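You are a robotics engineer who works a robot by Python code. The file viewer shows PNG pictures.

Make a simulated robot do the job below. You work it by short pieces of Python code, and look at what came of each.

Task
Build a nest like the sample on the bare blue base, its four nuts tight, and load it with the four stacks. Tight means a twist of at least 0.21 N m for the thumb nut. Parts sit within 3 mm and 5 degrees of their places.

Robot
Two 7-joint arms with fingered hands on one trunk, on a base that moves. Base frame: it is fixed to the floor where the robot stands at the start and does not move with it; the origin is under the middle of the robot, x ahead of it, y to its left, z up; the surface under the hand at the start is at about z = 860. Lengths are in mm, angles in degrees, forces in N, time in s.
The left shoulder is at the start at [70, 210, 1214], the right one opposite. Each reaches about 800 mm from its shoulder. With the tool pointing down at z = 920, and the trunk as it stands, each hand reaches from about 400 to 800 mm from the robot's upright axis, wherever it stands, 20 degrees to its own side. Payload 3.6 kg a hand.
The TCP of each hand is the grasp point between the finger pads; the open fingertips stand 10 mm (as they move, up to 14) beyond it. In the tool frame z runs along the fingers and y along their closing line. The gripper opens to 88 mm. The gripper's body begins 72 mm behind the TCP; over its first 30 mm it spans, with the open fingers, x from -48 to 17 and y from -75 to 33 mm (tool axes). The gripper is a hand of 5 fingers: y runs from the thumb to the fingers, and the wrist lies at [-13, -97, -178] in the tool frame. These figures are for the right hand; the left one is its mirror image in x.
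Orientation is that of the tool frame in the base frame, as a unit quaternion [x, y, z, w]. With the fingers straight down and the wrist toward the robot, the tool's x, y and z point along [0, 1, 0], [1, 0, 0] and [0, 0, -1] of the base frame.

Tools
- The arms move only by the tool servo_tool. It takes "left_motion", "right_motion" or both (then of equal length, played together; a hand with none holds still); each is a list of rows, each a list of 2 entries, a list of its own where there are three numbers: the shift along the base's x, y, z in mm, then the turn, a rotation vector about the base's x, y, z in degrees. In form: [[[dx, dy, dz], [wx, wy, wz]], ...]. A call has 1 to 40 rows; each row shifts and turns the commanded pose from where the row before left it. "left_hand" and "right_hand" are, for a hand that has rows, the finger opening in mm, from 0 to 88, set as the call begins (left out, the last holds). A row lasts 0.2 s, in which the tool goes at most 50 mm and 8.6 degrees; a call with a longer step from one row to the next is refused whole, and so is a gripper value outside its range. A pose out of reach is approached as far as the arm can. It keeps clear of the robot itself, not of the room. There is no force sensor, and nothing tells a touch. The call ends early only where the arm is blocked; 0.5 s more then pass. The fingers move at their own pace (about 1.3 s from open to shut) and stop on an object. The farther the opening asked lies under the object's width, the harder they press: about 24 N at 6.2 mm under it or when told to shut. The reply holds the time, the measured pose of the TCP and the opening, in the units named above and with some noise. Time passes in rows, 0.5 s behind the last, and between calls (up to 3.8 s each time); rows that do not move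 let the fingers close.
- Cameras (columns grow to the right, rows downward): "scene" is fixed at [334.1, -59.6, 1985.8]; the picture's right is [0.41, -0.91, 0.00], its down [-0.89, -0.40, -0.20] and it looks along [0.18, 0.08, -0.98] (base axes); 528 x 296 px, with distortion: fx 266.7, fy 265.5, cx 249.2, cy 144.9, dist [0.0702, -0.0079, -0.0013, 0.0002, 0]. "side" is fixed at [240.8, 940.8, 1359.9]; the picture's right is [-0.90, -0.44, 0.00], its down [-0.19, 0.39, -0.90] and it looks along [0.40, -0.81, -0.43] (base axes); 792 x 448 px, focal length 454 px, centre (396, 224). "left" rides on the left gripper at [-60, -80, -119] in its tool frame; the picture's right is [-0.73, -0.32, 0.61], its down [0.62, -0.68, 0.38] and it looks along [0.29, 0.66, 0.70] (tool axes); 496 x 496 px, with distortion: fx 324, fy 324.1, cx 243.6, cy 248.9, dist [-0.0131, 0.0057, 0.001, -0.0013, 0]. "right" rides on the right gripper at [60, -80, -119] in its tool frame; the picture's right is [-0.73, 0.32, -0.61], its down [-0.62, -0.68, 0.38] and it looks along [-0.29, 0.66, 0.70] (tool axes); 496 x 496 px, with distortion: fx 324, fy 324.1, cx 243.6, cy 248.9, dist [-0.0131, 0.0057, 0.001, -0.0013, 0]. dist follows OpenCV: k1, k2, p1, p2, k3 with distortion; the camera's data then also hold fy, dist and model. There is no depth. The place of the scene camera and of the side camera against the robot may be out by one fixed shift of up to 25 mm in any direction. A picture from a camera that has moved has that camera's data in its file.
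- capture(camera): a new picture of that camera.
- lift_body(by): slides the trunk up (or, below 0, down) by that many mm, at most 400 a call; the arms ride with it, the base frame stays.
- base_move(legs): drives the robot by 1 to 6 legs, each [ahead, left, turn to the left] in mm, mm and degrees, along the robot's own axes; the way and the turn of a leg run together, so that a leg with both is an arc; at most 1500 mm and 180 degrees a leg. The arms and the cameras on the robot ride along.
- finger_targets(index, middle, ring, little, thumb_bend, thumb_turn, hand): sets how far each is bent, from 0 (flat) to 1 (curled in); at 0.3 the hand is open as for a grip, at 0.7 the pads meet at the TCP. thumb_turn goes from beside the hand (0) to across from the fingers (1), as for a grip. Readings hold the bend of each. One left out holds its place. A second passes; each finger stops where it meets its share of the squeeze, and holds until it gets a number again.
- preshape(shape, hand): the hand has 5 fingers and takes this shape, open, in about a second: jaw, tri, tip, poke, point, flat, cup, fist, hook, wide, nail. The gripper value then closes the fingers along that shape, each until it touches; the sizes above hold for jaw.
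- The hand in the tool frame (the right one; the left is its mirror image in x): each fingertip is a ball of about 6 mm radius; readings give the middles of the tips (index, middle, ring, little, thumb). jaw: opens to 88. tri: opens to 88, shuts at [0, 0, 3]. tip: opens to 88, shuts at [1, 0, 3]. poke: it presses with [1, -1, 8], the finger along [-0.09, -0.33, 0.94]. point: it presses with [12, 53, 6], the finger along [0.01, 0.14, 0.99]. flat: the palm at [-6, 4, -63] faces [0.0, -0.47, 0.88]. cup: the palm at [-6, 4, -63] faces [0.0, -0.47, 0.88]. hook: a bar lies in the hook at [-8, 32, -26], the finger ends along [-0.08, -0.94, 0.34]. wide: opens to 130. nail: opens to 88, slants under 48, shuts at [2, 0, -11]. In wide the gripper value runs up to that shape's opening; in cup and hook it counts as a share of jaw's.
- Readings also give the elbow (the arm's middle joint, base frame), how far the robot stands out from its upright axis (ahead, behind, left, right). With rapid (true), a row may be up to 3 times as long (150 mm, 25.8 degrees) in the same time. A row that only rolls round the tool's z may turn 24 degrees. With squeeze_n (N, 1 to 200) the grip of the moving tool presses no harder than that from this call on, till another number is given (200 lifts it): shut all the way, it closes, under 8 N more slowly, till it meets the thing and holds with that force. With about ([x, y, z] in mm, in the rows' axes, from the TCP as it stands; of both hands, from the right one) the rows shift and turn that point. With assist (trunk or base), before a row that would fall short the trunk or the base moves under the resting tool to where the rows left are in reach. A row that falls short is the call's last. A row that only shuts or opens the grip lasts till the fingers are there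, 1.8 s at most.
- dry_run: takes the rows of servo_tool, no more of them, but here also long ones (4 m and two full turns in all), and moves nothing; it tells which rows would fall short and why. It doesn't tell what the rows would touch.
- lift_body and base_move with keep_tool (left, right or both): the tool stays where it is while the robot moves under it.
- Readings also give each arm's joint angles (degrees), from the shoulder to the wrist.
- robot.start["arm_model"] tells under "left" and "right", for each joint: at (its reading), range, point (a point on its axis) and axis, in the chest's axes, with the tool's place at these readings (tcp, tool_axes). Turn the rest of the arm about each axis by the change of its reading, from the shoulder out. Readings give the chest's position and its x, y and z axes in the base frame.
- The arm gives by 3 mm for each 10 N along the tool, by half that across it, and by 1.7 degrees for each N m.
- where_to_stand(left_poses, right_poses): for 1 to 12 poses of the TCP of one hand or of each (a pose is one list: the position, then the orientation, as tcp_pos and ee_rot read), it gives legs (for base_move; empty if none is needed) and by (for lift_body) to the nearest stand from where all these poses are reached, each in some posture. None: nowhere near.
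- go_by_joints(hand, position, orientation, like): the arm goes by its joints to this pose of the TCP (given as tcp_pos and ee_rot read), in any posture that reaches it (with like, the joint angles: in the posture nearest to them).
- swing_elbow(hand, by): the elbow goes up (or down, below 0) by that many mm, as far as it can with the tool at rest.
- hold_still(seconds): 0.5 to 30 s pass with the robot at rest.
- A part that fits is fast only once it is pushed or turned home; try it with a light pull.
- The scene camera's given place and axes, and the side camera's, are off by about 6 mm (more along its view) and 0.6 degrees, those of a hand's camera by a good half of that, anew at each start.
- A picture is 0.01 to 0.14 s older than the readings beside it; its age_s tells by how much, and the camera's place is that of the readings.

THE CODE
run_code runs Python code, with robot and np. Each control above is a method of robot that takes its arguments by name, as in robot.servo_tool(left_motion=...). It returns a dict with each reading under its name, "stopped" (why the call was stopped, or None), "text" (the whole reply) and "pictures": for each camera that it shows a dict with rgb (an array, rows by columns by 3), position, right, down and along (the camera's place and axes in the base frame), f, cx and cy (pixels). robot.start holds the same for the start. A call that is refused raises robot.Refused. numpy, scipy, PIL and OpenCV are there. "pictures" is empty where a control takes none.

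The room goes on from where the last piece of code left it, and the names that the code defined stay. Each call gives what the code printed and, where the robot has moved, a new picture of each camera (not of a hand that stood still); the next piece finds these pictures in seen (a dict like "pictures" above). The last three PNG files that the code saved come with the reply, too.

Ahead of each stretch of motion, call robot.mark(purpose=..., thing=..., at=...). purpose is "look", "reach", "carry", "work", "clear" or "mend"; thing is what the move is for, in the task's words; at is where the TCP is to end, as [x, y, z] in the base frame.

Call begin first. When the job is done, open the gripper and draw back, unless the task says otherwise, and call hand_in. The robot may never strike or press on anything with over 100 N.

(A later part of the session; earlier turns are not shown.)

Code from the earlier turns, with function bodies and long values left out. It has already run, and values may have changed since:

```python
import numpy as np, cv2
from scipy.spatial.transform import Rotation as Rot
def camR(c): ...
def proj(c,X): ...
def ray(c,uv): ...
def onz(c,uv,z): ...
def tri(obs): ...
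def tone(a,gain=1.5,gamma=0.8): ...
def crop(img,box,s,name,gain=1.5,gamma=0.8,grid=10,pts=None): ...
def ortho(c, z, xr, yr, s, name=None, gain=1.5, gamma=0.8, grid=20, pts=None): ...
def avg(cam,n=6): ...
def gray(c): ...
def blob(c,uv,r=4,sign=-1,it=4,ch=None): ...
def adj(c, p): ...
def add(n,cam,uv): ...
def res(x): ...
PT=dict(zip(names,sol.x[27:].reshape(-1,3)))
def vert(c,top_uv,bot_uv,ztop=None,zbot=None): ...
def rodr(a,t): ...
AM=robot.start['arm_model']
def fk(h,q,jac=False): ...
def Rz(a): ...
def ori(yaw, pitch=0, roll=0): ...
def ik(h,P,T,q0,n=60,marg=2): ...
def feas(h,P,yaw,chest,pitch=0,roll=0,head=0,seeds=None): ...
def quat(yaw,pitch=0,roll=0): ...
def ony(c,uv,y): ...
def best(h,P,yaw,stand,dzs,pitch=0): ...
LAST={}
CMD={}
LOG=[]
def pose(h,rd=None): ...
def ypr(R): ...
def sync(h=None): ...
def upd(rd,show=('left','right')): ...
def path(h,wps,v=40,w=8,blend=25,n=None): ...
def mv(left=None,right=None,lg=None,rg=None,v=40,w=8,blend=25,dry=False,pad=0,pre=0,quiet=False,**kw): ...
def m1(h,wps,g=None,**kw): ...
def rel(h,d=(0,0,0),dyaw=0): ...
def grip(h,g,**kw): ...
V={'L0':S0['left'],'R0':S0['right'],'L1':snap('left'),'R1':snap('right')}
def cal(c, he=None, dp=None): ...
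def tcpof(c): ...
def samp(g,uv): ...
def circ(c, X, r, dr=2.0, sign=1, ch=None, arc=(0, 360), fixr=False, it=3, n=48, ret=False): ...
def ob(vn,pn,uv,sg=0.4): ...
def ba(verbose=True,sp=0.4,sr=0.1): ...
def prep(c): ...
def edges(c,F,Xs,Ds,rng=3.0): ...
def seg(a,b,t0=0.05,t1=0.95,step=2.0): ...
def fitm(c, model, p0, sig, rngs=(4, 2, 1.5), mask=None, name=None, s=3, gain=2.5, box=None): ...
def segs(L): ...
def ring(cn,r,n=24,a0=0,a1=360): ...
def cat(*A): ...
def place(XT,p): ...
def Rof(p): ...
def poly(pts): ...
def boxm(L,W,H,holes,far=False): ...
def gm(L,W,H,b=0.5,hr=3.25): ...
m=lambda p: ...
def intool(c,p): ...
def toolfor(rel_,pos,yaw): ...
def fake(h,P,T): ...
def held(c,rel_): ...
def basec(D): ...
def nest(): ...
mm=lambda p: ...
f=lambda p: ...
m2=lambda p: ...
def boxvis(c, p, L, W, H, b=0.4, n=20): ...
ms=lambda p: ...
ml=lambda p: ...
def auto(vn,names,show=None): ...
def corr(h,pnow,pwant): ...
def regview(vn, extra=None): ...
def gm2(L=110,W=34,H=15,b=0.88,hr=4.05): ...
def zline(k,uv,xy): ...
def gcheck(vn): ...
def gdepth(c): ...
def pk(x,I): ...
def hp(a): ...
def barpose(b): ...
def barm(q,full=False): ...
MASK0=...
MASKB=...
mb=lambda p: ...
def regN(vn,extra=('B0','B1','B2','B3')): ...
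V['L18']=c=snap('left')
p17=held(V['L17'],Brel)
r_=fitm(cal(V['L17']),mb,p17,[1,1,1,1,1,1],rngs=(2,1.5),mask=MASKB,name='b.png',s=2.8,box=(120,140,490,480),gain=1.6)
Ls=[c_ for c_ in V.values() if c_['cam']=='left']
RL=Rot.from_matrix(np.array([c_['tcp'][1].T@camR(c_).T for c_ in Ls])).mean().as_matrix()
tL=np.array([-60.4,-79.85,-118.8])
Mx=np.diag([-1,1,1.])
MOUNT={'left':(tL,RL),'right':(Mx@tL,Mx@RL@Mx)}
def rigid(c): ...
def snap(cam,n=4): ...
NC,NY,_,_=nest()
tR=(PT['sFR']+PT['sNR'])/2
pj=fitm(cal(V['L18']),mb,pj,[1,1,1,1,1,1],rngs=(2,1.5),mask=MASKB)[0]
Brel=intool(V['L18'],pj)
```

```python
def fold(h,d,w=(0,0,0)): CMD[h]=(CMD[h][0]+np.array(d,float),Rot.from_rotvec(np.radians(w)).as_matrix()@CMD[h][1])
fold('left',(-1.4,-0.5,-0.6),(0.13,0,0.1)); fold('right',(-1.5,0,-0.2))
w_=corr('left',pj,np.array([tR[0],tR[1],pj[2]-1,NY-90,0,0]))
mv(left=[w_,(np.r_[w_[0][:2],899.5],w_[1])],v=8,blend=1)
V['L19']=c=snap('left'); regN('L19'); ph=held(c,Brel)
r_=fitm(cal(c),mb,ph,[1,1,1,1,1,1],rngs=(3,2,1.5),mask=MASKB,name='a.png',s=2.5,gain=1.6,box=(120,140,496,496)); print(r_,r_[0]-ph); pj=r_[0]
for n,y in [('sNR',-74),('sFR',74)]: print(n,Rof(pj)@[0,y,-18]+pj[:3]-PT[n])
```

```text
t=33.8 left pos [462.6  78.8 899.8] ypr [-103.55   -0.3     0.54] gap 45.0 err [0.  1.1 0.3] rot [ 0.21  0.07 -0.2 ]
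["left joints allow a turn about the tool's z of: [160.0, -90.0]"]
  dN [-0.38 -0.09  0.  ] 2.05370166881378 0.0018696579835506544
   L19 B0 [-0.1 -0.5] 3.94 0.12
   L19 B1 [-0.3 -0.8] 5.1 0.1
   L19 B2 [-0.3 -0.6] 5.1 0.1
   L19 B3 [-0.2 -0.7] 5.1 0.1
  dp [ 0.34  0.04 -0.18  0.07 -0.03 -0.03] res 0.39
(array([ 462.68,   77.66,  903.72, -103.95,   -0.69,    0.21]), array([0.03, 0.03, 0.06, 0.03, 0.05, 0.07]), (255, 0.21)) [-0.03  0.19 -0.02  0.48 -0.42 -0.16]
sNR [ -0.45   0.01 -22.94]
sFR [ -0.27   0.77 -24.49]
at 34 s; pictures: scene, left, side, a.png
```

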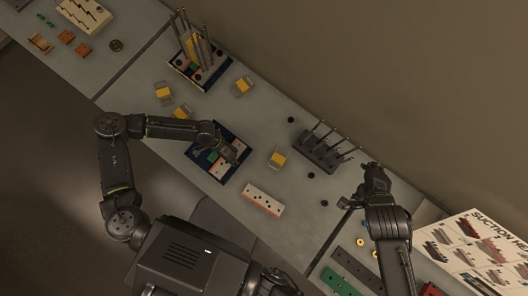

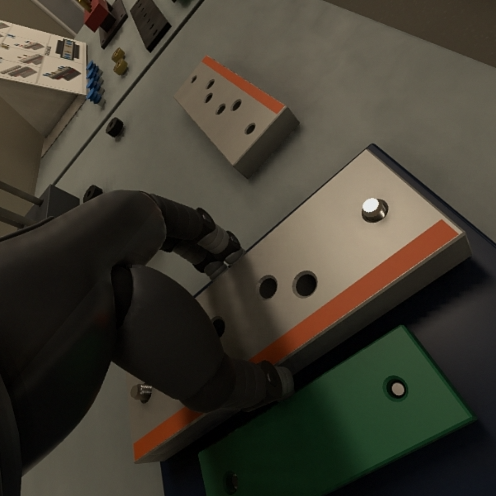

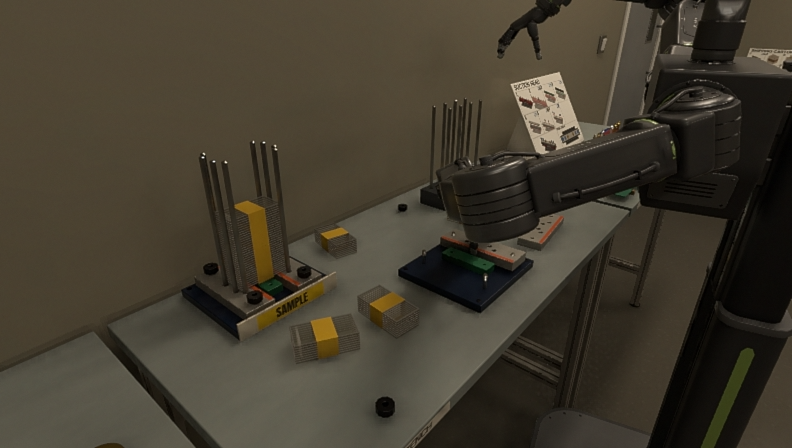

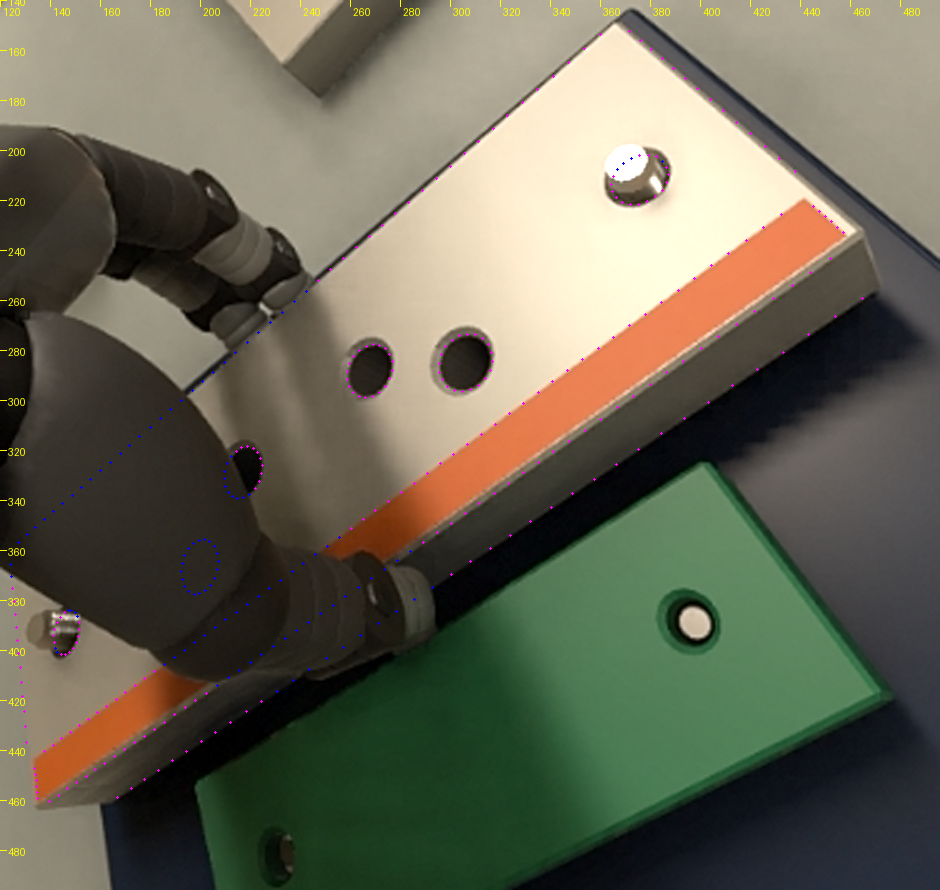

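```python
mv(left=[rel('left',(0,0,-2))])
robot.mark(purpose='clear',thing='bar on the right studs',at=[463,78,998])
grip('left',72)
V['L20']=c=snap('left'); regN('L20')
p0=np.r_[tR[:2],895,NY-90,0,0]
r_=fitm(cal(c),mb,p0,[1,1,1,1,1,1],rngs=(3,2,1.5),mask=MASK0,name='a.png',s=2.5,gain=1.6,box=(120,140,496,496)); print(r_)
print(nest(),PT['dN'])
```

```text
t=34.4 left pos [462.7  78.7 898.7] ypr [-103.44   -0.41    0.53] gap 44.7 err [0.1 1.  1.2] rot [ 0.32  0.06 -0.09]
["left joints allow a turn about the tool's z of: [160.0, -90.0]"]
t=36.0 left pos [462.5  75.  899.9] ypr [-103.33   -0.21    0.78] gap 75.5 err [-0.1 -2.7  2.4] rot [ 0.07 -0.14  0.02]
 tips [[-8.6, 42.4, 3.8], [7.8, 41.9, 4.6], [20.7, -5.6, -46.4], [30.1, -6.9, -53.3], [0.8, -36.3, 3.9]]
  dN [-0.07  0.58  0.  ] 2.0426305902318274 0.0023291047251192687
   L20 B0 [0.7 0.5] 5.06 0.14
   L20 B1 [1.2 0.7] 5.1 0.1
   L20 B2 [1.3 0.4] 5.1 0.1
   L20 B3 [1.2 0.5] 5.1 0.1
  dp [ 0.09 -0.48  0.41 -0.09  0.03  0.05] res 0.7
(array([ 462.8 ,   78.36,  895.79, -104.03,   -0.86,   -0.51]), array([0.04, 0.04, 0.08, 0.04, 0.08, 0.19]), (150, 0.47))
(array([476.36, 130.61, 909.36]), np.float64(-14.25900541731014), np.float64(147.9976601161735), np.float64(109.81496651235986)) [437.59 140.46 889.54]
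at 36 s; pictures: scene, left, side, a.png
```

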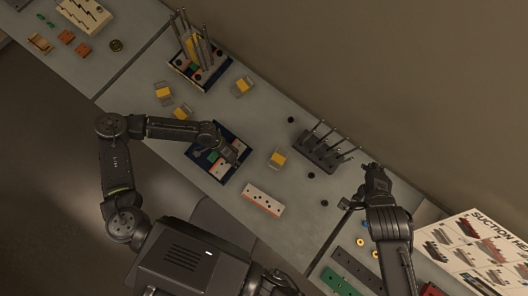

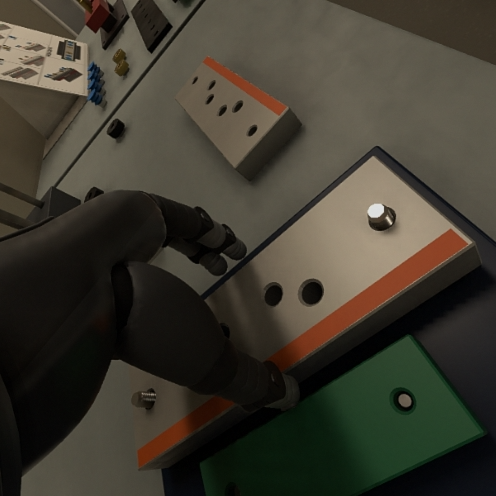

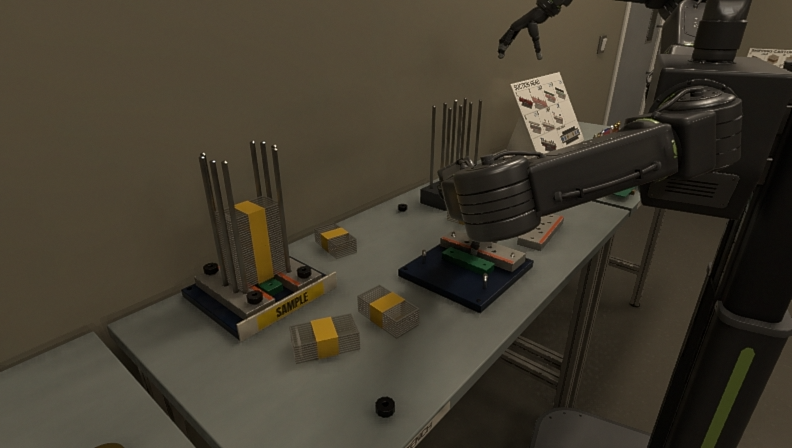

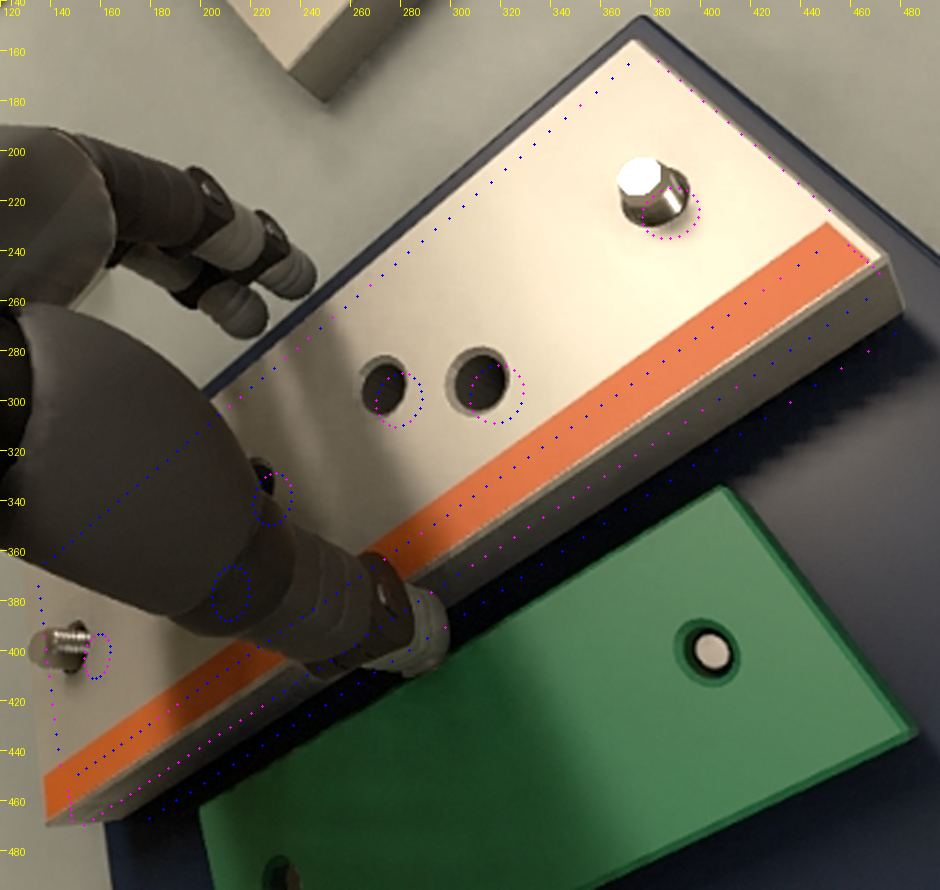

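```python
mv(left=[rel('left',(0,0,14))],v=4)
V['L21']=c=snap('left'); regN('L21')
r_=fitm(cal(c),mb,p0+[0,0,1,0,0,0],[1,1,1,1,1,1],rngs=(4,3,2,1.5),mask=MASK0,name='a.png',s=2.5,gain=1.6,box=(120,140,496,496)); print(r_)
crop(snap('side'),(390,215,545,320),7,'b.png',gain=2.2)
```

```text
t=37.6 left pos [463.   79.9 911.3] ypr [-103.33   -0.09    0.8 ] gap 74.3 err [ 0.4  2.2 -0.2] rot [-0.05 -0.13  0.02]
["left joints allow a turn about the tool's z of: [160.0, -90.0]"]
  dN [1.49 0.97 0.  ] 2.0729065724170592 0.005519476127147094
   L21 B0 [-0.9  0.6] 4.4 0.1
   L21 B1 [-1.2  0.6] 5.1 0.1
   L21 B2 [-1.   0.4] 5.1 0.1
   L21 B3 [-1.1  0.5] 5.1 0.1
  dp [-1.34 -1.07 -0.64  0.11 -0.04  0.04] res 0.57
(array([ 462.55,   77.38,  897.97, -104.11,    0.4 ,   -0.14]), array([0.04, 0.04, 0.08, 0.04, 0.08, 0.08]), (280, 0.22))
at 38 s; pictures: scene, left, side, a.png, b.png
```

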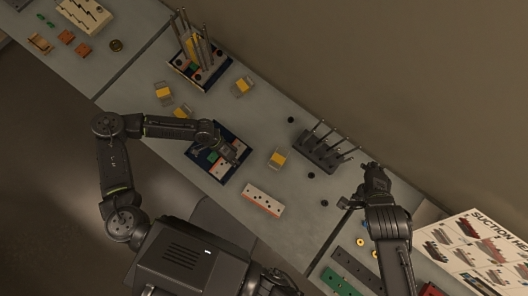

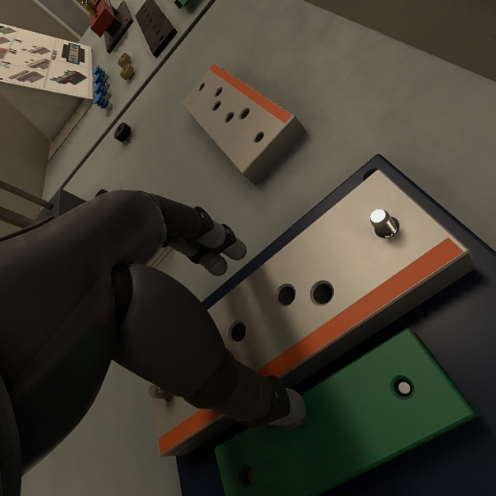

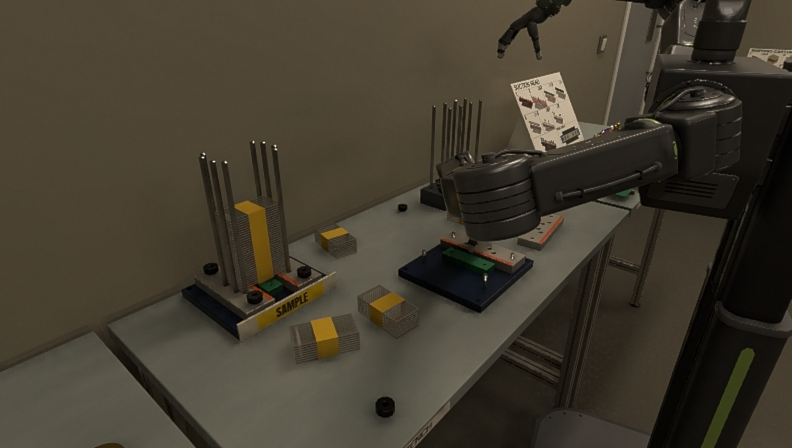

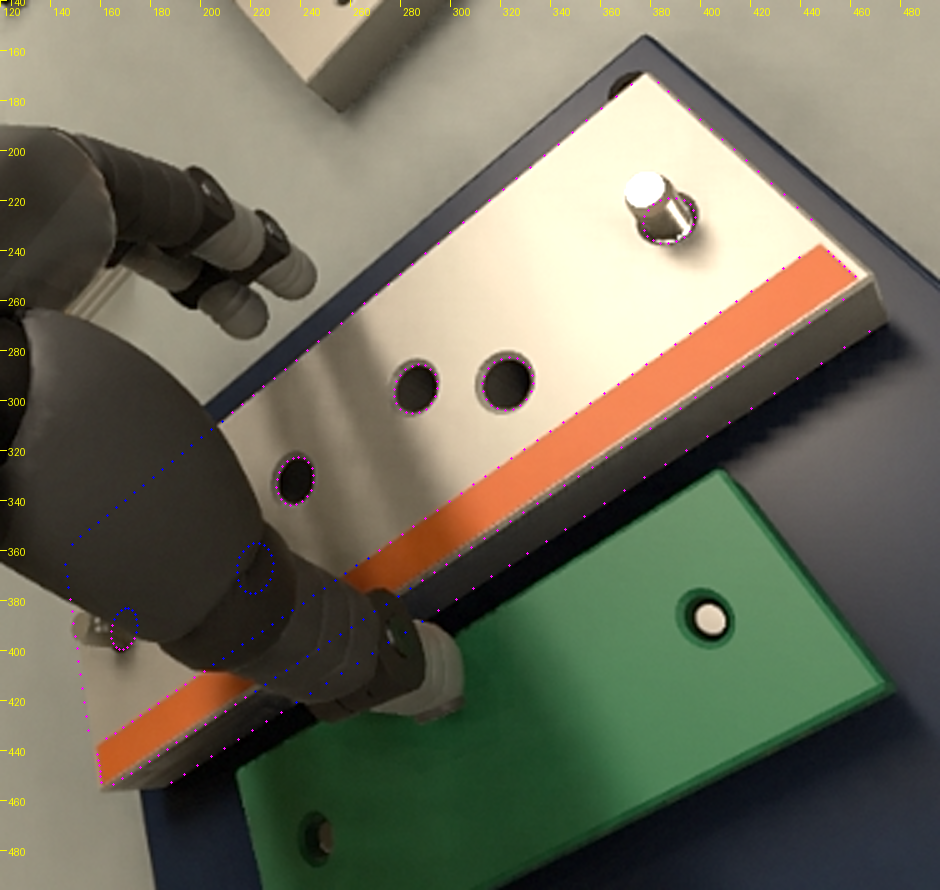

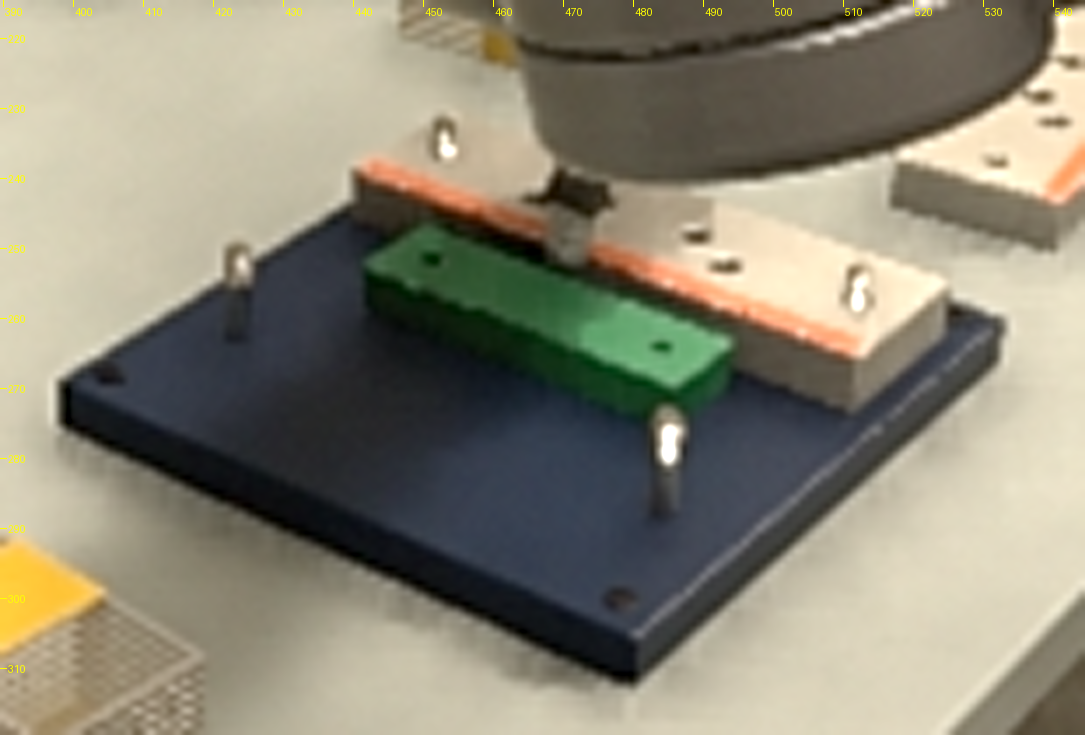

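```python
def prof(k,p,pts,ys,ch=None):
    g_=gray(k) if ch is None else k['rgb'][...,ch]
    X=np.array([[[x,y,z] for y in ys] for x,z in pts])@Rof(p).T+p[:3]; return samp(g_,proj(k,X)).mean(1)
cA,yA=barpose('A'); cB,yB=barpose('B'); print(cA,cB)
pA=fitm([cal(V['L14']),cal(V['L2']),cal(V['L0'])],[mb]*3,np.r_[cA+[0,0,.3],yA,0,0],[.5,.5,.5,.1,.01,.01],rngs=(2,1.5),mask=MASK0)[0]; print(pA)
for vn,p,ys in [('L7',pA,np.linspace(-70,-25,40)),('L10',pA,np.linspace(-70,-30,40)),('L14',pA,np.linspace(-80,-25,40)),('L15',pA,np.linspace(-80,-25,40)),('L21',r_[0],np.linspace(-80,-60,40)),('L21',r_[0],np.linspace(-50,-25,40))]:
    k=cal(V[vn]); zs=np.arange(6,-26,-.05); print(vn,'side',pk(zs,prof(k,p,[(-30,z) for z in zs],ys)),(Rof(p).T@(k['position']-p[:3])).round())
    xs=np.arange(-32,-16,.05); print('   stripe',pk(xs,prof(k,p,[(x,0) for x in xs],ys,2)))
pB=np.r_[cB[:2],pA[2],yB+90,0,0]
for vn in ['L6','L7','L10','L21']:
    k=cal(V[vn]); zs=np.arange(6,-26,-.05); print(vn,'B end',pk(zs,prof(k,pB,[(90,z) for z in zs],np.linspace(-15,15,30))),(Rof(pB).T@(k['position']-pB[:3])).round())
k=cal(V['L21']); X,r1,e=circ(k,PT['sNR'],3.05,dr=1,sign=-1); print(X-PT['sNR'],r1,e)
crop(V['L21'],(355,195,415,250),14,'a.png',gain=1.3)
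```

```text
[637.96 124.59 879.33] [ 367.04 -123.85  879.29]
[638.16 124.75 879.49 -12.19   0.01  -0.  ]
L7 side [(2.05, -30), (0.65, 46), (-17.6, -14)] [-219.   53.  149.]
   stripe [(-30.75, -4), (-29.2, 32), (-27.35, -33), (-19.05, 21)]
L10 side [(0.7, -40), (-0.55, 61), (-18.95, -16)] [-218.   53.  133.]
   stripe [(-30.8, 39), (-29.0, -39), (-20.55, 22)]
L14 side [(3.1, 14), (-12.25, 1), (-14.85, -8)] [-81. -64. 166.]
   stripe [(-29.05, 40), (-28.4, -9), (-27.65, -42), (-19.75, 48)]
L15 side [(5.4, -11), (4.35, 3), (3.55, -2), (2.3, 23), (-15.6, -12)] [-78. -64. 116.]
   stripe [(-29.6, -5), (-29.05, 49), (-28.45, -10), (-27.65, -50), (-19.6, 52)]
L21 side [(5.2, 63), (3.95, -8), (2.65, 33), (-15.7, 13)] [-79. -65. 135.]
   stripe [(-29.05, 82), (-28.55, -31), (-28.05, 135), (-27.55, -134), (-19.65, 166)]
L21 side [(5.2, 42), (3.95, -4), (2.65, 29), (-15.6, 8)] [-79. -65. 135.]
   stripe [(-29.05, 70), (-28.55, -22), (-28.05, 85), (-27.55, -78), (-19.65, 117)]
L6 B end [(-0.55, 39), (-23.8, -4), (-25.5, -5)] [330. -52. 194.]
L7 B end [(-0.6, 43), (-19.35, -6), (-22.85, -5), (-24.85, -6)] [353. -21. 149.]
L10 B end [(5.75, -21), (-0.65, 48), (-19.3, -8), (-24.0, -6)] [352. -22. 133.]
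L21 B end [(1.15, 26), (-0.3, 39), (-24.75, -5)] [298. -10. 153.]
[-0.19 -0.29  0.  ] 3.090059392314158 0.04994894501391567
at 38 s; pictures: a.png
```

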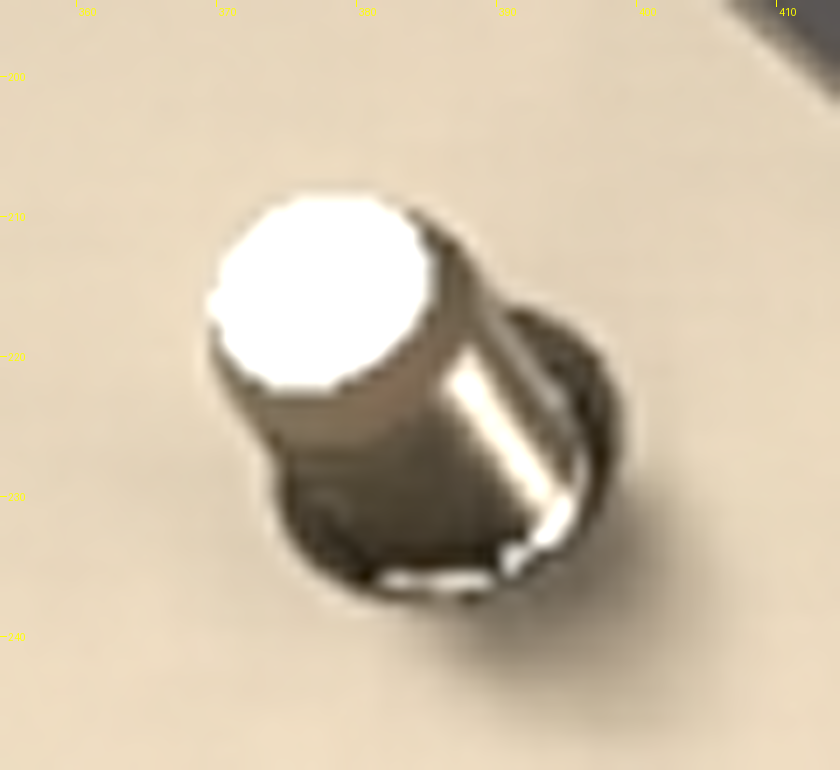

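```python
rd=robot.lift_body(by=100); 
for h in CMD: fold(h,(0,0,100))
upd(rd); print(rd['chest position'])
V['L22']=snap('left'); V['R2']=snap('right')
robot.mark(purpose='reach',thing='second bar (right hand) and a thumb nut (left hand)',at=[367,-124,875])
rd=robot.preshape(shape='tri',hand='right'); upd(rd,['right'])
print(PT['n4'])
Lw=[((PT['n4'][0]-5,PT['n4'][1]-70,985),ori(5))]; Rw=[((395,-165,1010),ori(-7))]
mv(left=Lw,right=Rw,dry=True)
mv(left=Lw+[((PT['n4'][0],PT['n4'][1],872),ori(20))],right=Rw+[((367,-124,875),ori(-7.8))],dry=True)
```

```text
t=39.5 left pos [ 461.6   78.9 1011.4] ypr [-103.33   -0.21    0.78] gap 74.3 err [-1.   1.2 -0.1] rot [ 0.07 -0.14  0.02]
t=39.5 right pos [ 509.9 -322.5 1353.7] ypr [ 0.16 -0.08  0.08] gap 87.7 err [ 1.2 -0.8 -1.5] rot [0. 0. 0.]
[79.0, -0.0, 1314.3]
t=40.4 right pos [ 509.7 -323.2 1354.5] ypr [-0.   -0.08  0.08] gap 86.5 err [ 1.  -1.5 -0.7] rot [-0.    0.   -0.16]
[460.87 537.61 868.48]
15 rows: right hand would fall short: row 7, 8, 9, 10, 11, 12, 13, 14, 15 (row 7: joint 4 at its end (1 is at the shoulder); short by 25.0 mm and 0.0 degrees; the last pose is in reach with the trunk moved by -350.0 mm; with assist the robot looks for a place from which the rows are in reach)
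left fingertips at the last pose, as now bent (base frame): [[499.0, 465.0, 981.0], [498.0, 481.0, 981.0], [449.0, 490.0, 1032.0], [447.0, 499.0, 1037.0], [413.0, 466.0, 982.0]]
right fingertips at the last pose, as now bent (base frame): [[445.0, -164.0, 1009.0], [444.0, -178.0, 1008.0], [387.0, -185.0, 1055.0], [385.0, -194.0, 1059.0], [346.0, -159.0, 1009.0]]
19 rows: right hand would fall short: row 6, 7, 8, 9, 10, 11, 12, 13, 14, 15, 16, 17, 18, 19 (row 6: joint 4 at its end (1 is at the shoulder); short by 6.0 mm and 0.0 degrees; another posture of the arm reaches the last pose; with assist the robot looks for a place from which the rows are in reach)
left fingertips at the last pose, as now bent (base frame): [[503.0, 546.0, 869.0], [498.0, 561.0, 869.0], [449.0, 557.0, 920.0], [444.0, 565.0, 925.0], [420.0, 524.0, 870.0]]
right fingertips at the last pose, as now bent (base frame): [[417.0, -123.0, 873.0], [416.0, -137.0, 872.0], [358.0, -143.0, 919.0], [356.0, -152.0, 923.0], [318.0, -117.0, 874.0]]
at 40 s; pictures: scene, right, left, side
```

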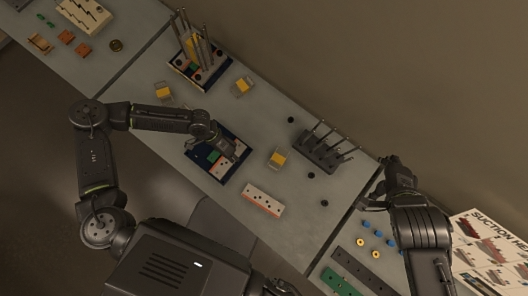

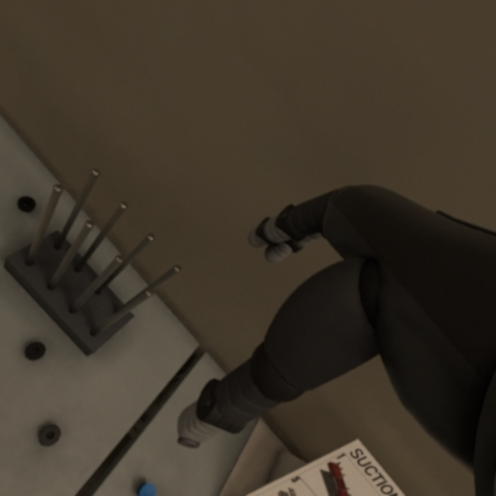

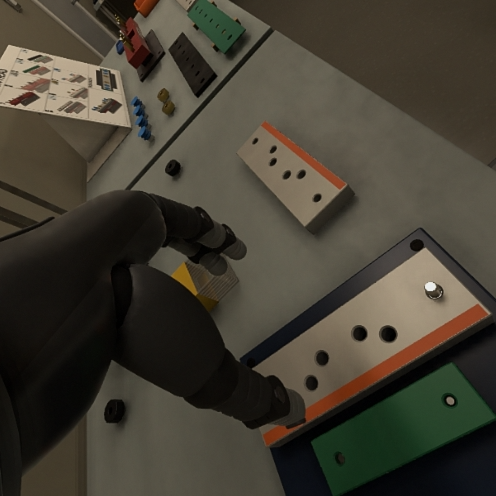

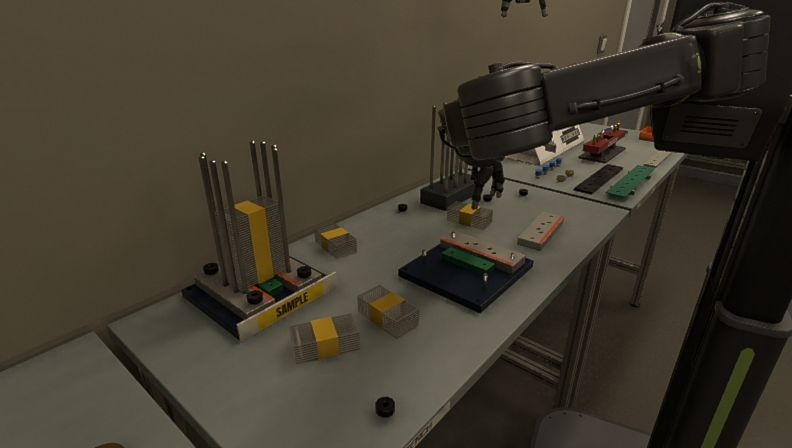

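```python
Rw=[((510,-170,1130),ori(-4)),((455,-130,990),ori(-7))]
mv(left=Lw,right=Rw,dry=True)
r=mv(right=Rw+[((375,-124,925),ori(-7.8)),((367,-124,905),ori(-7.8)),((367,-124,875),ori(-7.8))],dry=True)
r=mv(right=Rw+[((375,-124,925),ori(-7.8)),((367,-124,875),ori(-7.8)),((367,-124,925),ori(-7.8)),((440,-40,950),ori(20)),((489,184,945),ori(76)),((489,184,900),ori(76))],dry=True)
```

```text
15 rows: right hand would fall short: row 14, 15 (row 14: joint 1, 2 at its end (1 is at the shoulder); short by 31.0 mm and 1.0 degrees; another posture of the arm reaches the last pose; with assist the robot looks for a place from which the rows are in reach)
left fingertips at the last pose, as now bent (base frame): [[499.0, 465.0, 981.0], [498.0, 481.0, 981.0], [449.0, 490.0, 1032.0], [447.0, 499.0, 1037.0], [413.0, 466.0, 982.0]]
right fingertips at the last pose, as now bent (base frame): [[505.0, -129.0, 988.0], [504.0, -143.0, 987.0], [447.0, -150.0, 1034.0], [444.0, -159.0, 1038.0], [405.0, -124.0, 989.0]]
16 rows: right hand would fall short: row 11, 12, 13, 14, 15, 16 (row 11: joint 1, 2 at its end (1 is at the shoulder); short by 28.0 mm and 1.0 degrees; another posture of the arm reaches the last pose; with assist the robot looks for a place from which the rows are in reach)
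right fingertips at the last pose, as now bent (base frame): [[417.0, -124.0, 873.0], [416.0, -138.0, 872.0], [359.0, -144.0, 919.0], [357.0, -152.0, 923.0], [318.0, -117.0, 874.0]]
29 rows: right hand would fall short: row 11, 12, 13, 14, 15, 21, 22, 23, 24, 25, 26, 27, 28, 29 (row 11: joint 1, 2 at its end (1 is at the shoulder); short by 30.0 mm and 1.0 degrees; the last pose is in reach with the trunk moved by -350.0 mm; with assist the robot looks for a place from which the rows are in reach)
right fingertips at the last pose, as now bent (base frame): [[495.0, 234.0, 898.0], [508.0, 231.0, 897.0], [508.0, 174.0, 944.0], [517.0, 170.0, 948.0], [477.0, 136.0, 899.0]]
at 40 s; pictures: scene, side
```

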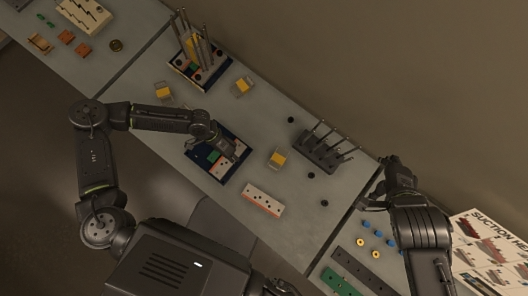

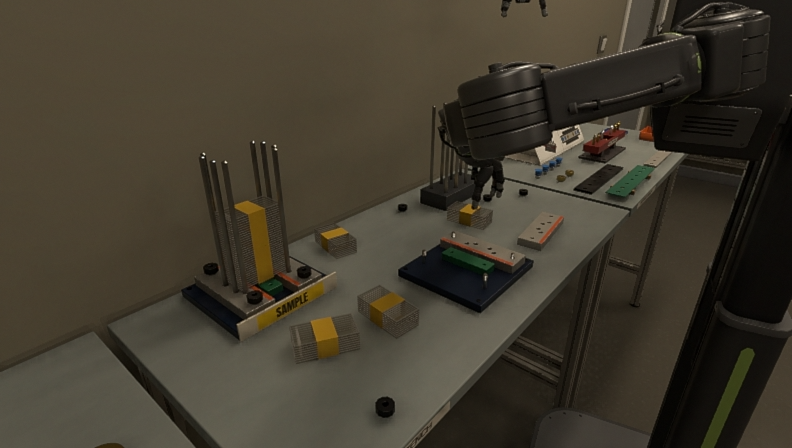

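```python
def chest(): return np.array(LAST['rd']['chest position'],float)
def swivel(h,P,T,ch,seeds=25):
    rng=np.random.default_rng(0); out=[]; rg=np.array(AM[h]['range'])
    for i in range(seeds):
        s=np.array([rng.uniform(-30,130),rng.uniform(10,88),rng.uniform(-110,30),rng.uniform(60,130),rng.uniform(0,120),rng.uniform(-80,0),rng.uniform(-30,90)])
        q,e,pt=ik(h,np.array(P)-ch,T,s)
        if e<2e-3: out.append((q,pt[3]+ch,np.minimum(q-rg[:,0],rg[:,1]-q).min()))
    return sorted(out,key=lambda o:o[1][2])
q0=np.array(LAST['rd']['right_joint angles']); print(q0,LAST['rd']['left_joint angles'],LAST['rd']['left_elbow'])
ch=np.array([76,0,1314.])
for P in [(450,-135,985),(367,-124,875)]:
    print(P)
    for q,el,mg in swivel('right',P,ori(-7.8),ch)[::2]: print(q.round(),el.round(),round(mg))
```

```text
[  6.4 121.9  18.1 116.  109.2 -64.5  35.2] [77.7, 49.0, -98.8, 114.9, 101.3, -48.6, -48.2] [362.8, 421.8, 1266.2]
(450, -135, 985)
[  98.   35. -137.  138.   27.  -79.  130.] [ 407. -369. 1329.] 2
[  98.   35. -137.  138.   27.  -79.  130.] [ 407. -368. 1330.] 2
[  98.   35. -137.  138.   27.  -79.  130.] [ 407. -368. 1330.] 2
[  98.   34. -137.  138.   27.  -79.  130.] [ 408. -367. 1331.] 2
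[  98.   34. -137.  138.   27.  -79.  130.] [ 408. -366. 1332.] 2
[  99.   34. -138.  138.   27.  -78.  131.] [ 409. -365. 1334.] 3
[  99.   34. -138.  138.   27.  -78.  131.] [ 409. -364. 1335.] 3
[  99.   34. -138.  138.   27.  -78.  131.] [ 410. -363. 1336.] 3
[ 100.   33. -139.  138.   27.  -78.  132.] [ 411. -361. 1339.] 3
[ 100.   33. -139.  138.   28.  -77.  133.] [ 412. -359. 1341.] 4
[ 102.   31. -141.  138.   28.  -76.  135.] [ 415. -351. 1350.] 5
(367, -124, 875)
[-28.  18. -30. 131. -25. -71.  45.] [  28. -289. 1040.] 10
[-26.  20. -32. 131. -25. -72.  47.] [  35. -299. 1040.] 9
[-31.  12. -26. 131. -26. -68.  38.] [  10. -259. 1041.] 13
[-21.  27. -39. 131. -24. -76.  56.] [  66. -334. 1043.] 5
[-17.  31. -43. 131. -23. -78.  61.] [  84. -350. 1046.] 3
[-17.  31. -44. 131. -23. -78.  62.] [  87. -352. 1047.] 3
[-15.  32. -45. 131. -22. -79.  63.] [  93. -357. 1048.] 2
[-15.  33. -45. 131. -22. -79.  63.] [  94. -358. 1049.] 2
[-38.  -7. -15. 131. -25. -59.  17.] [ -20. -165. 1057.] 13
[-41. -20.  -9. 131. -22. -53.   2.] [ -21. -101. 1078.] 3
at 40 s; pictures: none, as the robot has not moved
```

```python
lib8=r'''
def _sub1(a,p,q):
    p=p-a*(a@p); q=q-a*(a@q); return np.arctan2(a@np.cross(p,q),p@q)
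def dav(R,a1,a2,a3):
    # R = rot(a1,t1) rot(a2,t2) rot(a3,t3)
    p=a3;q=R@a3; c=a1@a2; al=(c*(a2@p)-a1@q)/(c*c-1); be=(c*(a1@q)-a2@p)/(c*c-1); n=np.cross(a1,a2)
    g2=(1-al*al-be*be-2*al*be*c)/(n@n); out=[]
    for s in(1,-1):
        z=al*a1+be*a2+s*np.sqrt(max(g2,0))*n; t2=_sub1(a2,p,z); t1=_sub1(a1,z,q)
        M=rodr(a2,-t2)@rodr(a1,-t1)@R; out.append(np.degrees([t1,t2,_sub1(a3,a2,M@a2)]))
    return out
ARM={}
for h in('left','right'):
    m_=AM[h]; ax=[np.array(a_)/np.linalg.norm(a_) for a_ in m_['axis']]; pt=[np.array(p_,float) for p_ in m_['point']]; T0=np.array(m_['tool_axes']).T; T0=Rot.from_matrix(T0).as_matrix()
    q4=np.linspace(10,160,301); W=np.array([pt[3]+rodr(ax[3],np.radians(t-m_['at'][3]))@(pt[5]-pt[3]) for t in q4])
    ARM[h]=dict(ax=ax,pt=pt,T0=T0,q4=q4,d=np.linalg.norm(W-pt[1],axis=1),wt=T0.T@(pt[5]-np.array(m_['tcp'])),at=np.array(m_['at']),rg=np.array(m_['range']))
def aik(h,P,T,psi):
    A=ARM[h]; ax,pt=A['ax'],A['pt']; S=pt[1]; W=P+T@A['wt']; d=np.linalg.norm(W-S)
    if d>A['d'].max() or d<A['d'].min(): return []
    q4=np.interp(d,A['d'][::-1],A['q4'][::-1]); R4=rodr(ax[3],np.radians(q4-A['at'][3])); W0=pt[3]+R4@(pt[5]-pt[3])
    n0=(W0-S)/np.linalg.norm(W0-S); e0=pt[3]-S; e0=e0-n0*(n0@e0); e0/=np.linalg.norm(e0)
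    n=(W-S)/d; o=np.array([0,1. if h=='left' else -1.,0]); dn=np.array([0,0,-1.]); dn=dn-n*(n@dn); dn/=np.linalg.norm(dn); ou=np.cross(n,dn)*(1 if h=='left' else -1)
    e=np.cos(np.radians(psi))*dn+np.sin(np.radians(psi))*ou
    Rs=np.c_[n,e,np.cross(n,e)]@np.c_[n0,e0,np.cross(n0,e0)].T; Rw=(Rs@R4).T@T@A['T0'].T; out=[]
    for s in dav(Rs,*ax[:3]):
        for w in dav(Rw,*ax[4:]):
            q=A['at']+np.r_[s,q4-A['at'][3],w]; q=(q+180)%360-180
            mg=np.minimum(q-A['rg'][:,0],A['rg'][:,1]-q); out.append((mg.min(),q,S+Rs@(pt[3]-S),int(mg.argmin())+1))
    return sorted(out,key=lambda o:-o[0])
def psimap(h,P,T,stand,psis=range(0,181,10)):
    Rb=Rz(stand[2]); Pc=Rb.T@(np.array(P,float)-[stand[0],stand[1],1214+stand[3]]); s=''
    for ps in psis:
        o=aik(h,Pc,Rb.T@T,ps)
        if not o: s+=' '; continue
        mg,q,el,j=o[0]
        s+=str(j) if mg<1 else (('+' if q[4]>=0 else '-') if q[1]<90 else 'F')
    return s
def psiof(h,q):
    p,t,J,pt=fk(h,q,True); S=pt[1]; n=pt[5]-S; n/=np.linalg.norm(n); dn=np.array([0,0,-1.]); dn=dn-n*(n@dn); dn/=np.linalg.norm(dn); ou=np.cross(n,dn)*(1 if h=='left' else -1); e=pt[3]-S
    return np.degrees(np.arctan2(e@ou,e@dn))
'''
open('lib.py','a').write(lib8); exec(lib8)
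print(psiof('right',q0),psiof('left',LAST['rd']['left_joint angles']),[round(psiof('left',l['left_joint angles'])) for l in LOG])
tk=[('barB',(367,-124,875),-8),('barB hi',(367,-124,925),-8),('barB put',(489,184,900),76),('n1',(735,-94,872),10),('n1',(735,-94,872),45),('n2',(546,-266,872),60),('n3',(462,-357,872),60),('NR',(391,96,910),150),('NR',(391,96,910),60),('NR',(391,96,910),-20),('FR',(534,59,910),120),('FR',(534,59,910),45),('FR',(534,59,910),-30),('rodF0',(687,-185,1180),0),('rodN3',(602,-318,1130),0),('rodN3',(602,-318,1180),30),('rodput',(455,187,1160),50),('rodput',(430,95,1160),40),('rodput',(430,95,1140),0)]
for st in [(76,0,0,100),(76,0,0,0),(0,0,0,100),(0,0,0,0),(-30,0,0,190)]:
    print(st)
    for n,P,y in tk: print('  %-9s %4d |%s|'%(n,y,psimap('right',P,ori(y),st)))
```

```text
106.56238826736643 93.63684903064012 [93, 93, 102, 98, 97, 97, 92, 94, 94, 94, 94, 94, 95, 95, 95, 92, 92, 92, 91, 93, 93, 94, 94, 93, 93, 94, 94]
(76, 0, 0, 100)
  barB        -8 |---6666666666333333|
  barB hi     -8 |6666666666666633333|
  barB put    76 |+++++++++++++++3333|
  n1          10 |+++++++++++++++3333|
  n1          45 |++++++++++++---3333|
  n2          60 |666++++++++++-33111|
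  n3          60 |66666++++++---31111|
  NR         150 |666666+++++++--3333|
  NR          60 |++++++++++++++33322|
  NR         -20 |6666666666662222222|
  FR         120 |66666++++++----3333|
  FR          45 |+++++++++++++++3333|
  FR         -30 |666666666666+++2222|
  rodF0        0 |66666666++++++33333|
  rodN3        0 |6666666++++FFFFF223|
  rodN3       30 |6666666++++FFFFF223|
  rodput      50 |66666666++++++++++2|
  rodput      40 |6666666666+++++++++|
  rodput       0 |6666666666666+++++2|
(76, 0, 0, 0)
  barB        -8 |6666666666666633333|
  barB hi     -8 |6666666666666444443|
  barB put    76 |666+++++++++++++222|
  n1          10 |+++++++++++++++3333|
  n1          45 |++++++++++++++-3333|
  n2          60 |66666++++++++31FF22|
  n3          60 |666666++++++FFFFFFF|
  NR         150 |6666666+++++---+333|
  NR          60 |666666+++++++++++22|
  NR         -20 |6666666666666222222|
  FR         120 |666666+++++----3333|
  FR          45 |6666+++++++++++3333|
  FR         -30 |6666666666666+++222|
  rodF0        0 |666666666+++++33333|
  rodN3        0 |66666666++FFFFF2223|
  rodN3       30 |66666666++FFFFF2223|
  rodput      50 |666666666+++++++++7|
  rodput      40 |6666666666++++++++1|
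  rodput       0 |6666666666666+++++1|
(0, 0, 0, 100)
  barB        -8 |----6666666++333333|
  barB hi     -8 |666666666666+333333|
  barB put    76 |++++++++++++++-3333|
  n1          10 |                   |
  n1          45 |                   |
  n2          60 |66+++++++++---+3311|
  n3          60 |6666+++++++---+3111|
  NR         150 |6666666++++++--3333|
  NR          60 |+++++++++++++++3333|
  NR         -20 |666666666666+222222|
  FR         120 |                   |
  FR          45 |+++++++++++++++3333|
  FR         -30 |6666666666+++++3333|
  rodF0        0 |666666+++++++++3333|
  rodN3        0 |666666++++++FFF2222|
  rodN3       30 |666666++++++FFF2223|
  rodput      50 |6666666++++++++++22|
  rodput      40 |66666666++++++++++3|
  rodput       0 |666666666666++++++2|
(0, 0, 0, 0)
  barB        -8 |666666666666+333333|
  barB hi     -8 |666666666666++33333|
  barB put    76 |6+++++++++++++++333|
  n1          10 |                   |
  n1          45 |                   |
  n2          60 |6666+++++++++-31122|
  n3          60 |666666+++++++1FFFF2|
  NR         150 |66666666++++---+333|
  NR          60 |66666+++++++++++333|
  NR         -20 |6666666666666++2222|
  FR         120 |6666666+++++---3333|
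  FR          45 |666++++++++++++3333|
  FR         -30 |666666666666++++333|
  rodF0        0 |66666666+++++++3333|
  rodN3        0 |66666666++++FFF2223|
  rodN3       30 |6666666++++FFFF2223|
  rodput      50 |66666666+++++++++5+|
  rodput      40 |666666666+++++++++7|
  rodput       0 |6666666666666++++++|
(-30, 0, 0, 190)
  barB        -8 |---------++++333333|
  barB hi     -8 |--------+++++333333|
  barB put    76 |                   |
  n1          10 |                   |
  n1          45 |                   |
  n2          60 |                   |
  n3          60 |++++++++++----++333|
  NR         150 |                   |
  NR          60 |++++++++++++++33333|
  NR         -20 |-66666666++++233333|
  FR         120 |                   |
  FR          45 |++++++++++++++33333|
  FR         -30 |22222+++++222233333|
  rodF0        0 |-++++++++++++++3333|
  rodN3        0 |666+++++++++++12222|
  rodN3       30 |6666++++++++++F2222|
  rodput      50 |6666++++++++++++222|
  rodput      40 |6666666++++++++++33|
  rodput       0 |66666666666++++++22|
at 40 s; pictures: none, as the robot has not moved
```

```python
tk=[('barB',(367,-124,875),-188),('barB hi',(367,-124,930),-188),('mid',(420,20,950),-150),('barB put',(489,184,940),-104),('barB put',(489,184,900),-104),('barB',(367,-124,875),-8),('n4',(461,538,872),20),('n4',(461,538,872),-10),('n1',(735,-95,872),-30),('S1',(610,462,880),-44),('S2',(552,351,880),-110),('stackhi',(476,131,1180),-14),('stacklo',(476,131,915),-14)]
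for st in [(76,0,0,100),(76,0,0,0),(76,0,0,190)]:
    print(st)
    for n,P,y in tk: print('  %-9s %4d |%s|'%(n,y,psimap('left',P,ori(y),st)))
def yawmap(h,P,st,psis=(70,80,90,100,110,120)):
    for ps in psis: print('     psi',ps,''.join(psimap(h,P,ori(y),st,[ps]) for y in (range(-230,91,10) if h=='left' else range(-90,231,10))))
for st in [(76,0,0,100),(76,0,0,0)]:
  for h,n in [('left','sNL'),('left','sFL'),('right','sNR'),('right','sFR'),('right','sFL')]:
    print(st,h,n,'from -230 to 90' if h=='left' else 'from -90 to 230'); yawmap(h,PT[n],st,(70,90,110,130))
```

```text
(76, 0, 0, 100)
  barB      -188 |666666666--+2222333|
  barB hi   -188 |6666666666-++222222|
  mid       -150 |66666666----++-3333|
  barB put  -104 |6666666----+++31222|
  barB put  -104 |666666-----+++33122|
  barB        -8 |66666666666-2222222|
  n4          20 |++++++++++++++31111|
  n4         -10 |66-----+++++---1111|
  n1         -30 |                   |
  S1         -44 |6-------------++333|
  S2        -110 |6666666666-----3331|
  stackhi    -14 |6666666666++++22333|
  stacklo    -14 |+++++++++++++333333|
(76, 0, 0, 0)
  barB      -188 |6666666666--++22222|
  barB hi   -188 |66666666666-++22222|
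  mid       -150 |666666666------3333|
  barB put  -104 |66666666---++FF2222|
  barB put  -104 |6666666----++3F2222|
  barB        -8 |666666666666-222222|
  n4          20 |666+++++++FFFFFFFFF|
  n4         -10 |6666---++++FFFFFFFF|
  n1         -30 |+++++++++++++++3333|
  S1         -44 |66666---------31111|
  S2        -110 |66666666666--+31112|
  stackhi    -14 |6666666666-++FF2322|
  stacklo    -14 |66666666-++++123333|
(76, 0, 0, 190)
  barB      -188 |6666666622222233332|
  barB hi   -188 |666666666-+22223333|
  mid       -150 |6666666----+++33333|
  barB put  -104 |666666-----+++33312|
  barB put  -104 |66666----------3331|
  barB        -8 |+++--666+++22222222|
  n4          20 |+++++++++++++--++33|
  n4         -10 |-------------++--33|
  n1         -30 |                   |
  S1         -44 |                   |
  S2        -110 |                   |
  stackhi    -14 |666666666++++F23333|
  stacklo    -14 |+++++++++++++333333|
(76, 0, 0, 100) left sNL from -230 to 90
     psi 70 666666666666----++++++++-66666666
     psi 90 66666666------+++++++++++66666666
     psi 110 66666------+++++++++++-++66666666
     psi 130 +++++++++++++333333333333333333++
(76, 0, 0, 100) left sFL from -230 to 90
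     psi 70 666666666666-----++++++++66666666
     psi 90 6666666666------+++++++++-6666666
     psi 110 666666666-----+++++++++++---66666
     psi 130 6666666---------++++++++++++++---
(76, 0, 0, 100) right sNR from -90 to 230
     psi 70 666666666666++++++++++++++6666666
     psi 90 666666666666++++++++++++++++66666
     psi 110 6666666666++++++++++++++++++++666
     psi 130 22222222222+++++++++++----+++2222
(76, 0, 0, 100) right sFR from -90 to 230
     psi 70 6666666666+++++++++++++6666      
     psi 90 666666666++++++++++++++++66      
     psi 110 6666666++++++++++++++-+++66      
     psi 130 666+++++++++++++++-------+6      
(76, 0, 0, 100) right sFL from -90 to 230
     psi 70      2666++++++++++++            
     psi 90      22++++++++++++++            
     psi 110      222+++++++++++++            
     psi 130      22222++++++++---            
(76, 0, 0, 0) left sNL from -230 to 90
     psi 70 6666666666666---++++4444666666666
     psi 90 6666666666----++++++4444666666666
     psi 110 666666-----+++++++++4444466666666
     psi 130 ---+++++31FFFFFFFFFF4444441666666
(76, 0, 0, 0) left sFL from -230 to 90
     psi 70 6666666666666----++++---666666666
     psi 90 66666666666-----++++++---66666666
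     psi 110 666666666-----++++++++++--6666666
     psi 130 66666666------+++311113+++++--666
(76, 0, 0, 0) right sNR from -90 to 230
     psi 70 66666666666666+++++++++++66666666
     psi 90 6666666666666++++++++++++++666666
     psi 110 66666666666++++++++++++++++++6666
     psi 130 66662222++++++++++++++-----++++66
(76, 0, 0, 0) right sFR from -90 to 230
     psi 70 666666666666+++++++++++6666666666
     psi 90 6666666666++++++++++++++666666666
     psi 110 666666666++++++++++++-+++66666666
     psi 130 66666++++++++++++++------+6666666
(76, 0, 0, 0) right sFL from -90 to 230
     psi 70    66666666+++++++++++6          
     psi 90    6666666+++++++++++++          
     psi 110    66666+++++++++++++++          
     psi 130    222222+++++++++-----
at 40 s; pictures: none, as the robot has not moved
```

```python
cB,yB=barpose('B'); yL=yB-180; tL_=(PT['sFL']+PT['sNL'])/2; print(cB,yL,tL_)
W1=[((400,-60,975),ori(-160)),((cB[0],cB[1],925),ori(yL))]
W2=[((cB[0],cB[1],877),ori(yL)),((cB[0],cB[1],940),ori(yL)),((420,20,960),ori(-150)),((tL_[0],tL_[1],950),ori(NY-90)),((tL_[0],tL_[1],905),ori(NY-90))]
r=mv(left=W1,dry=True); r=mv(left=W1+W2,dry=True); print({k:v for k,v in r.items() if k!='pictures'})
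```

```text
[ 367.04 -123.85  879.29] -187.77890405500278 [489.88 183.82 909.29]
12 rows: every row is in reach
left fingertips at the last pose, as now bent (base frame): [[327.0, -109.0, 921.0], [324.0, -125.0, 921.0], [370.0, -144.0, 972.0], [370.0, -153.0, 977.0], [410.0, -128.0, 922.0]]
27 rows: every row is in reach
left fingertips at the last pose, as now bent (base frame): [[472.0, 146.0, 901.0], [487.0, 141.0, 901.0], [512.0, 185.0, 952.0], [521.0, 185.0, 957.0], [501.0, 227.0, 902.0]]
{'stopped': None, 'text': 'every row is in reach\nleft fingertips at the last pose, as now bent (base frame): [[472.0, 146.0, 901.0], [487.0, 141.0, 901.0], [512.0, 185.0, 952.0], [521.0, 185.0, 957.0], [501.0, 227.0, 902.0]]', 'every row is in reach': '', 'left fingertips at the last pose, as now bent (base frame)': [[472.0, 146.0, 901.0], [487.0, 141.0, 901.0], [512.0, 185.0, 952.0], [521.0, 185.0, 957.0], [501.0, 227.0, 902.0]]}
at 40 s; pictures: scene, side
```

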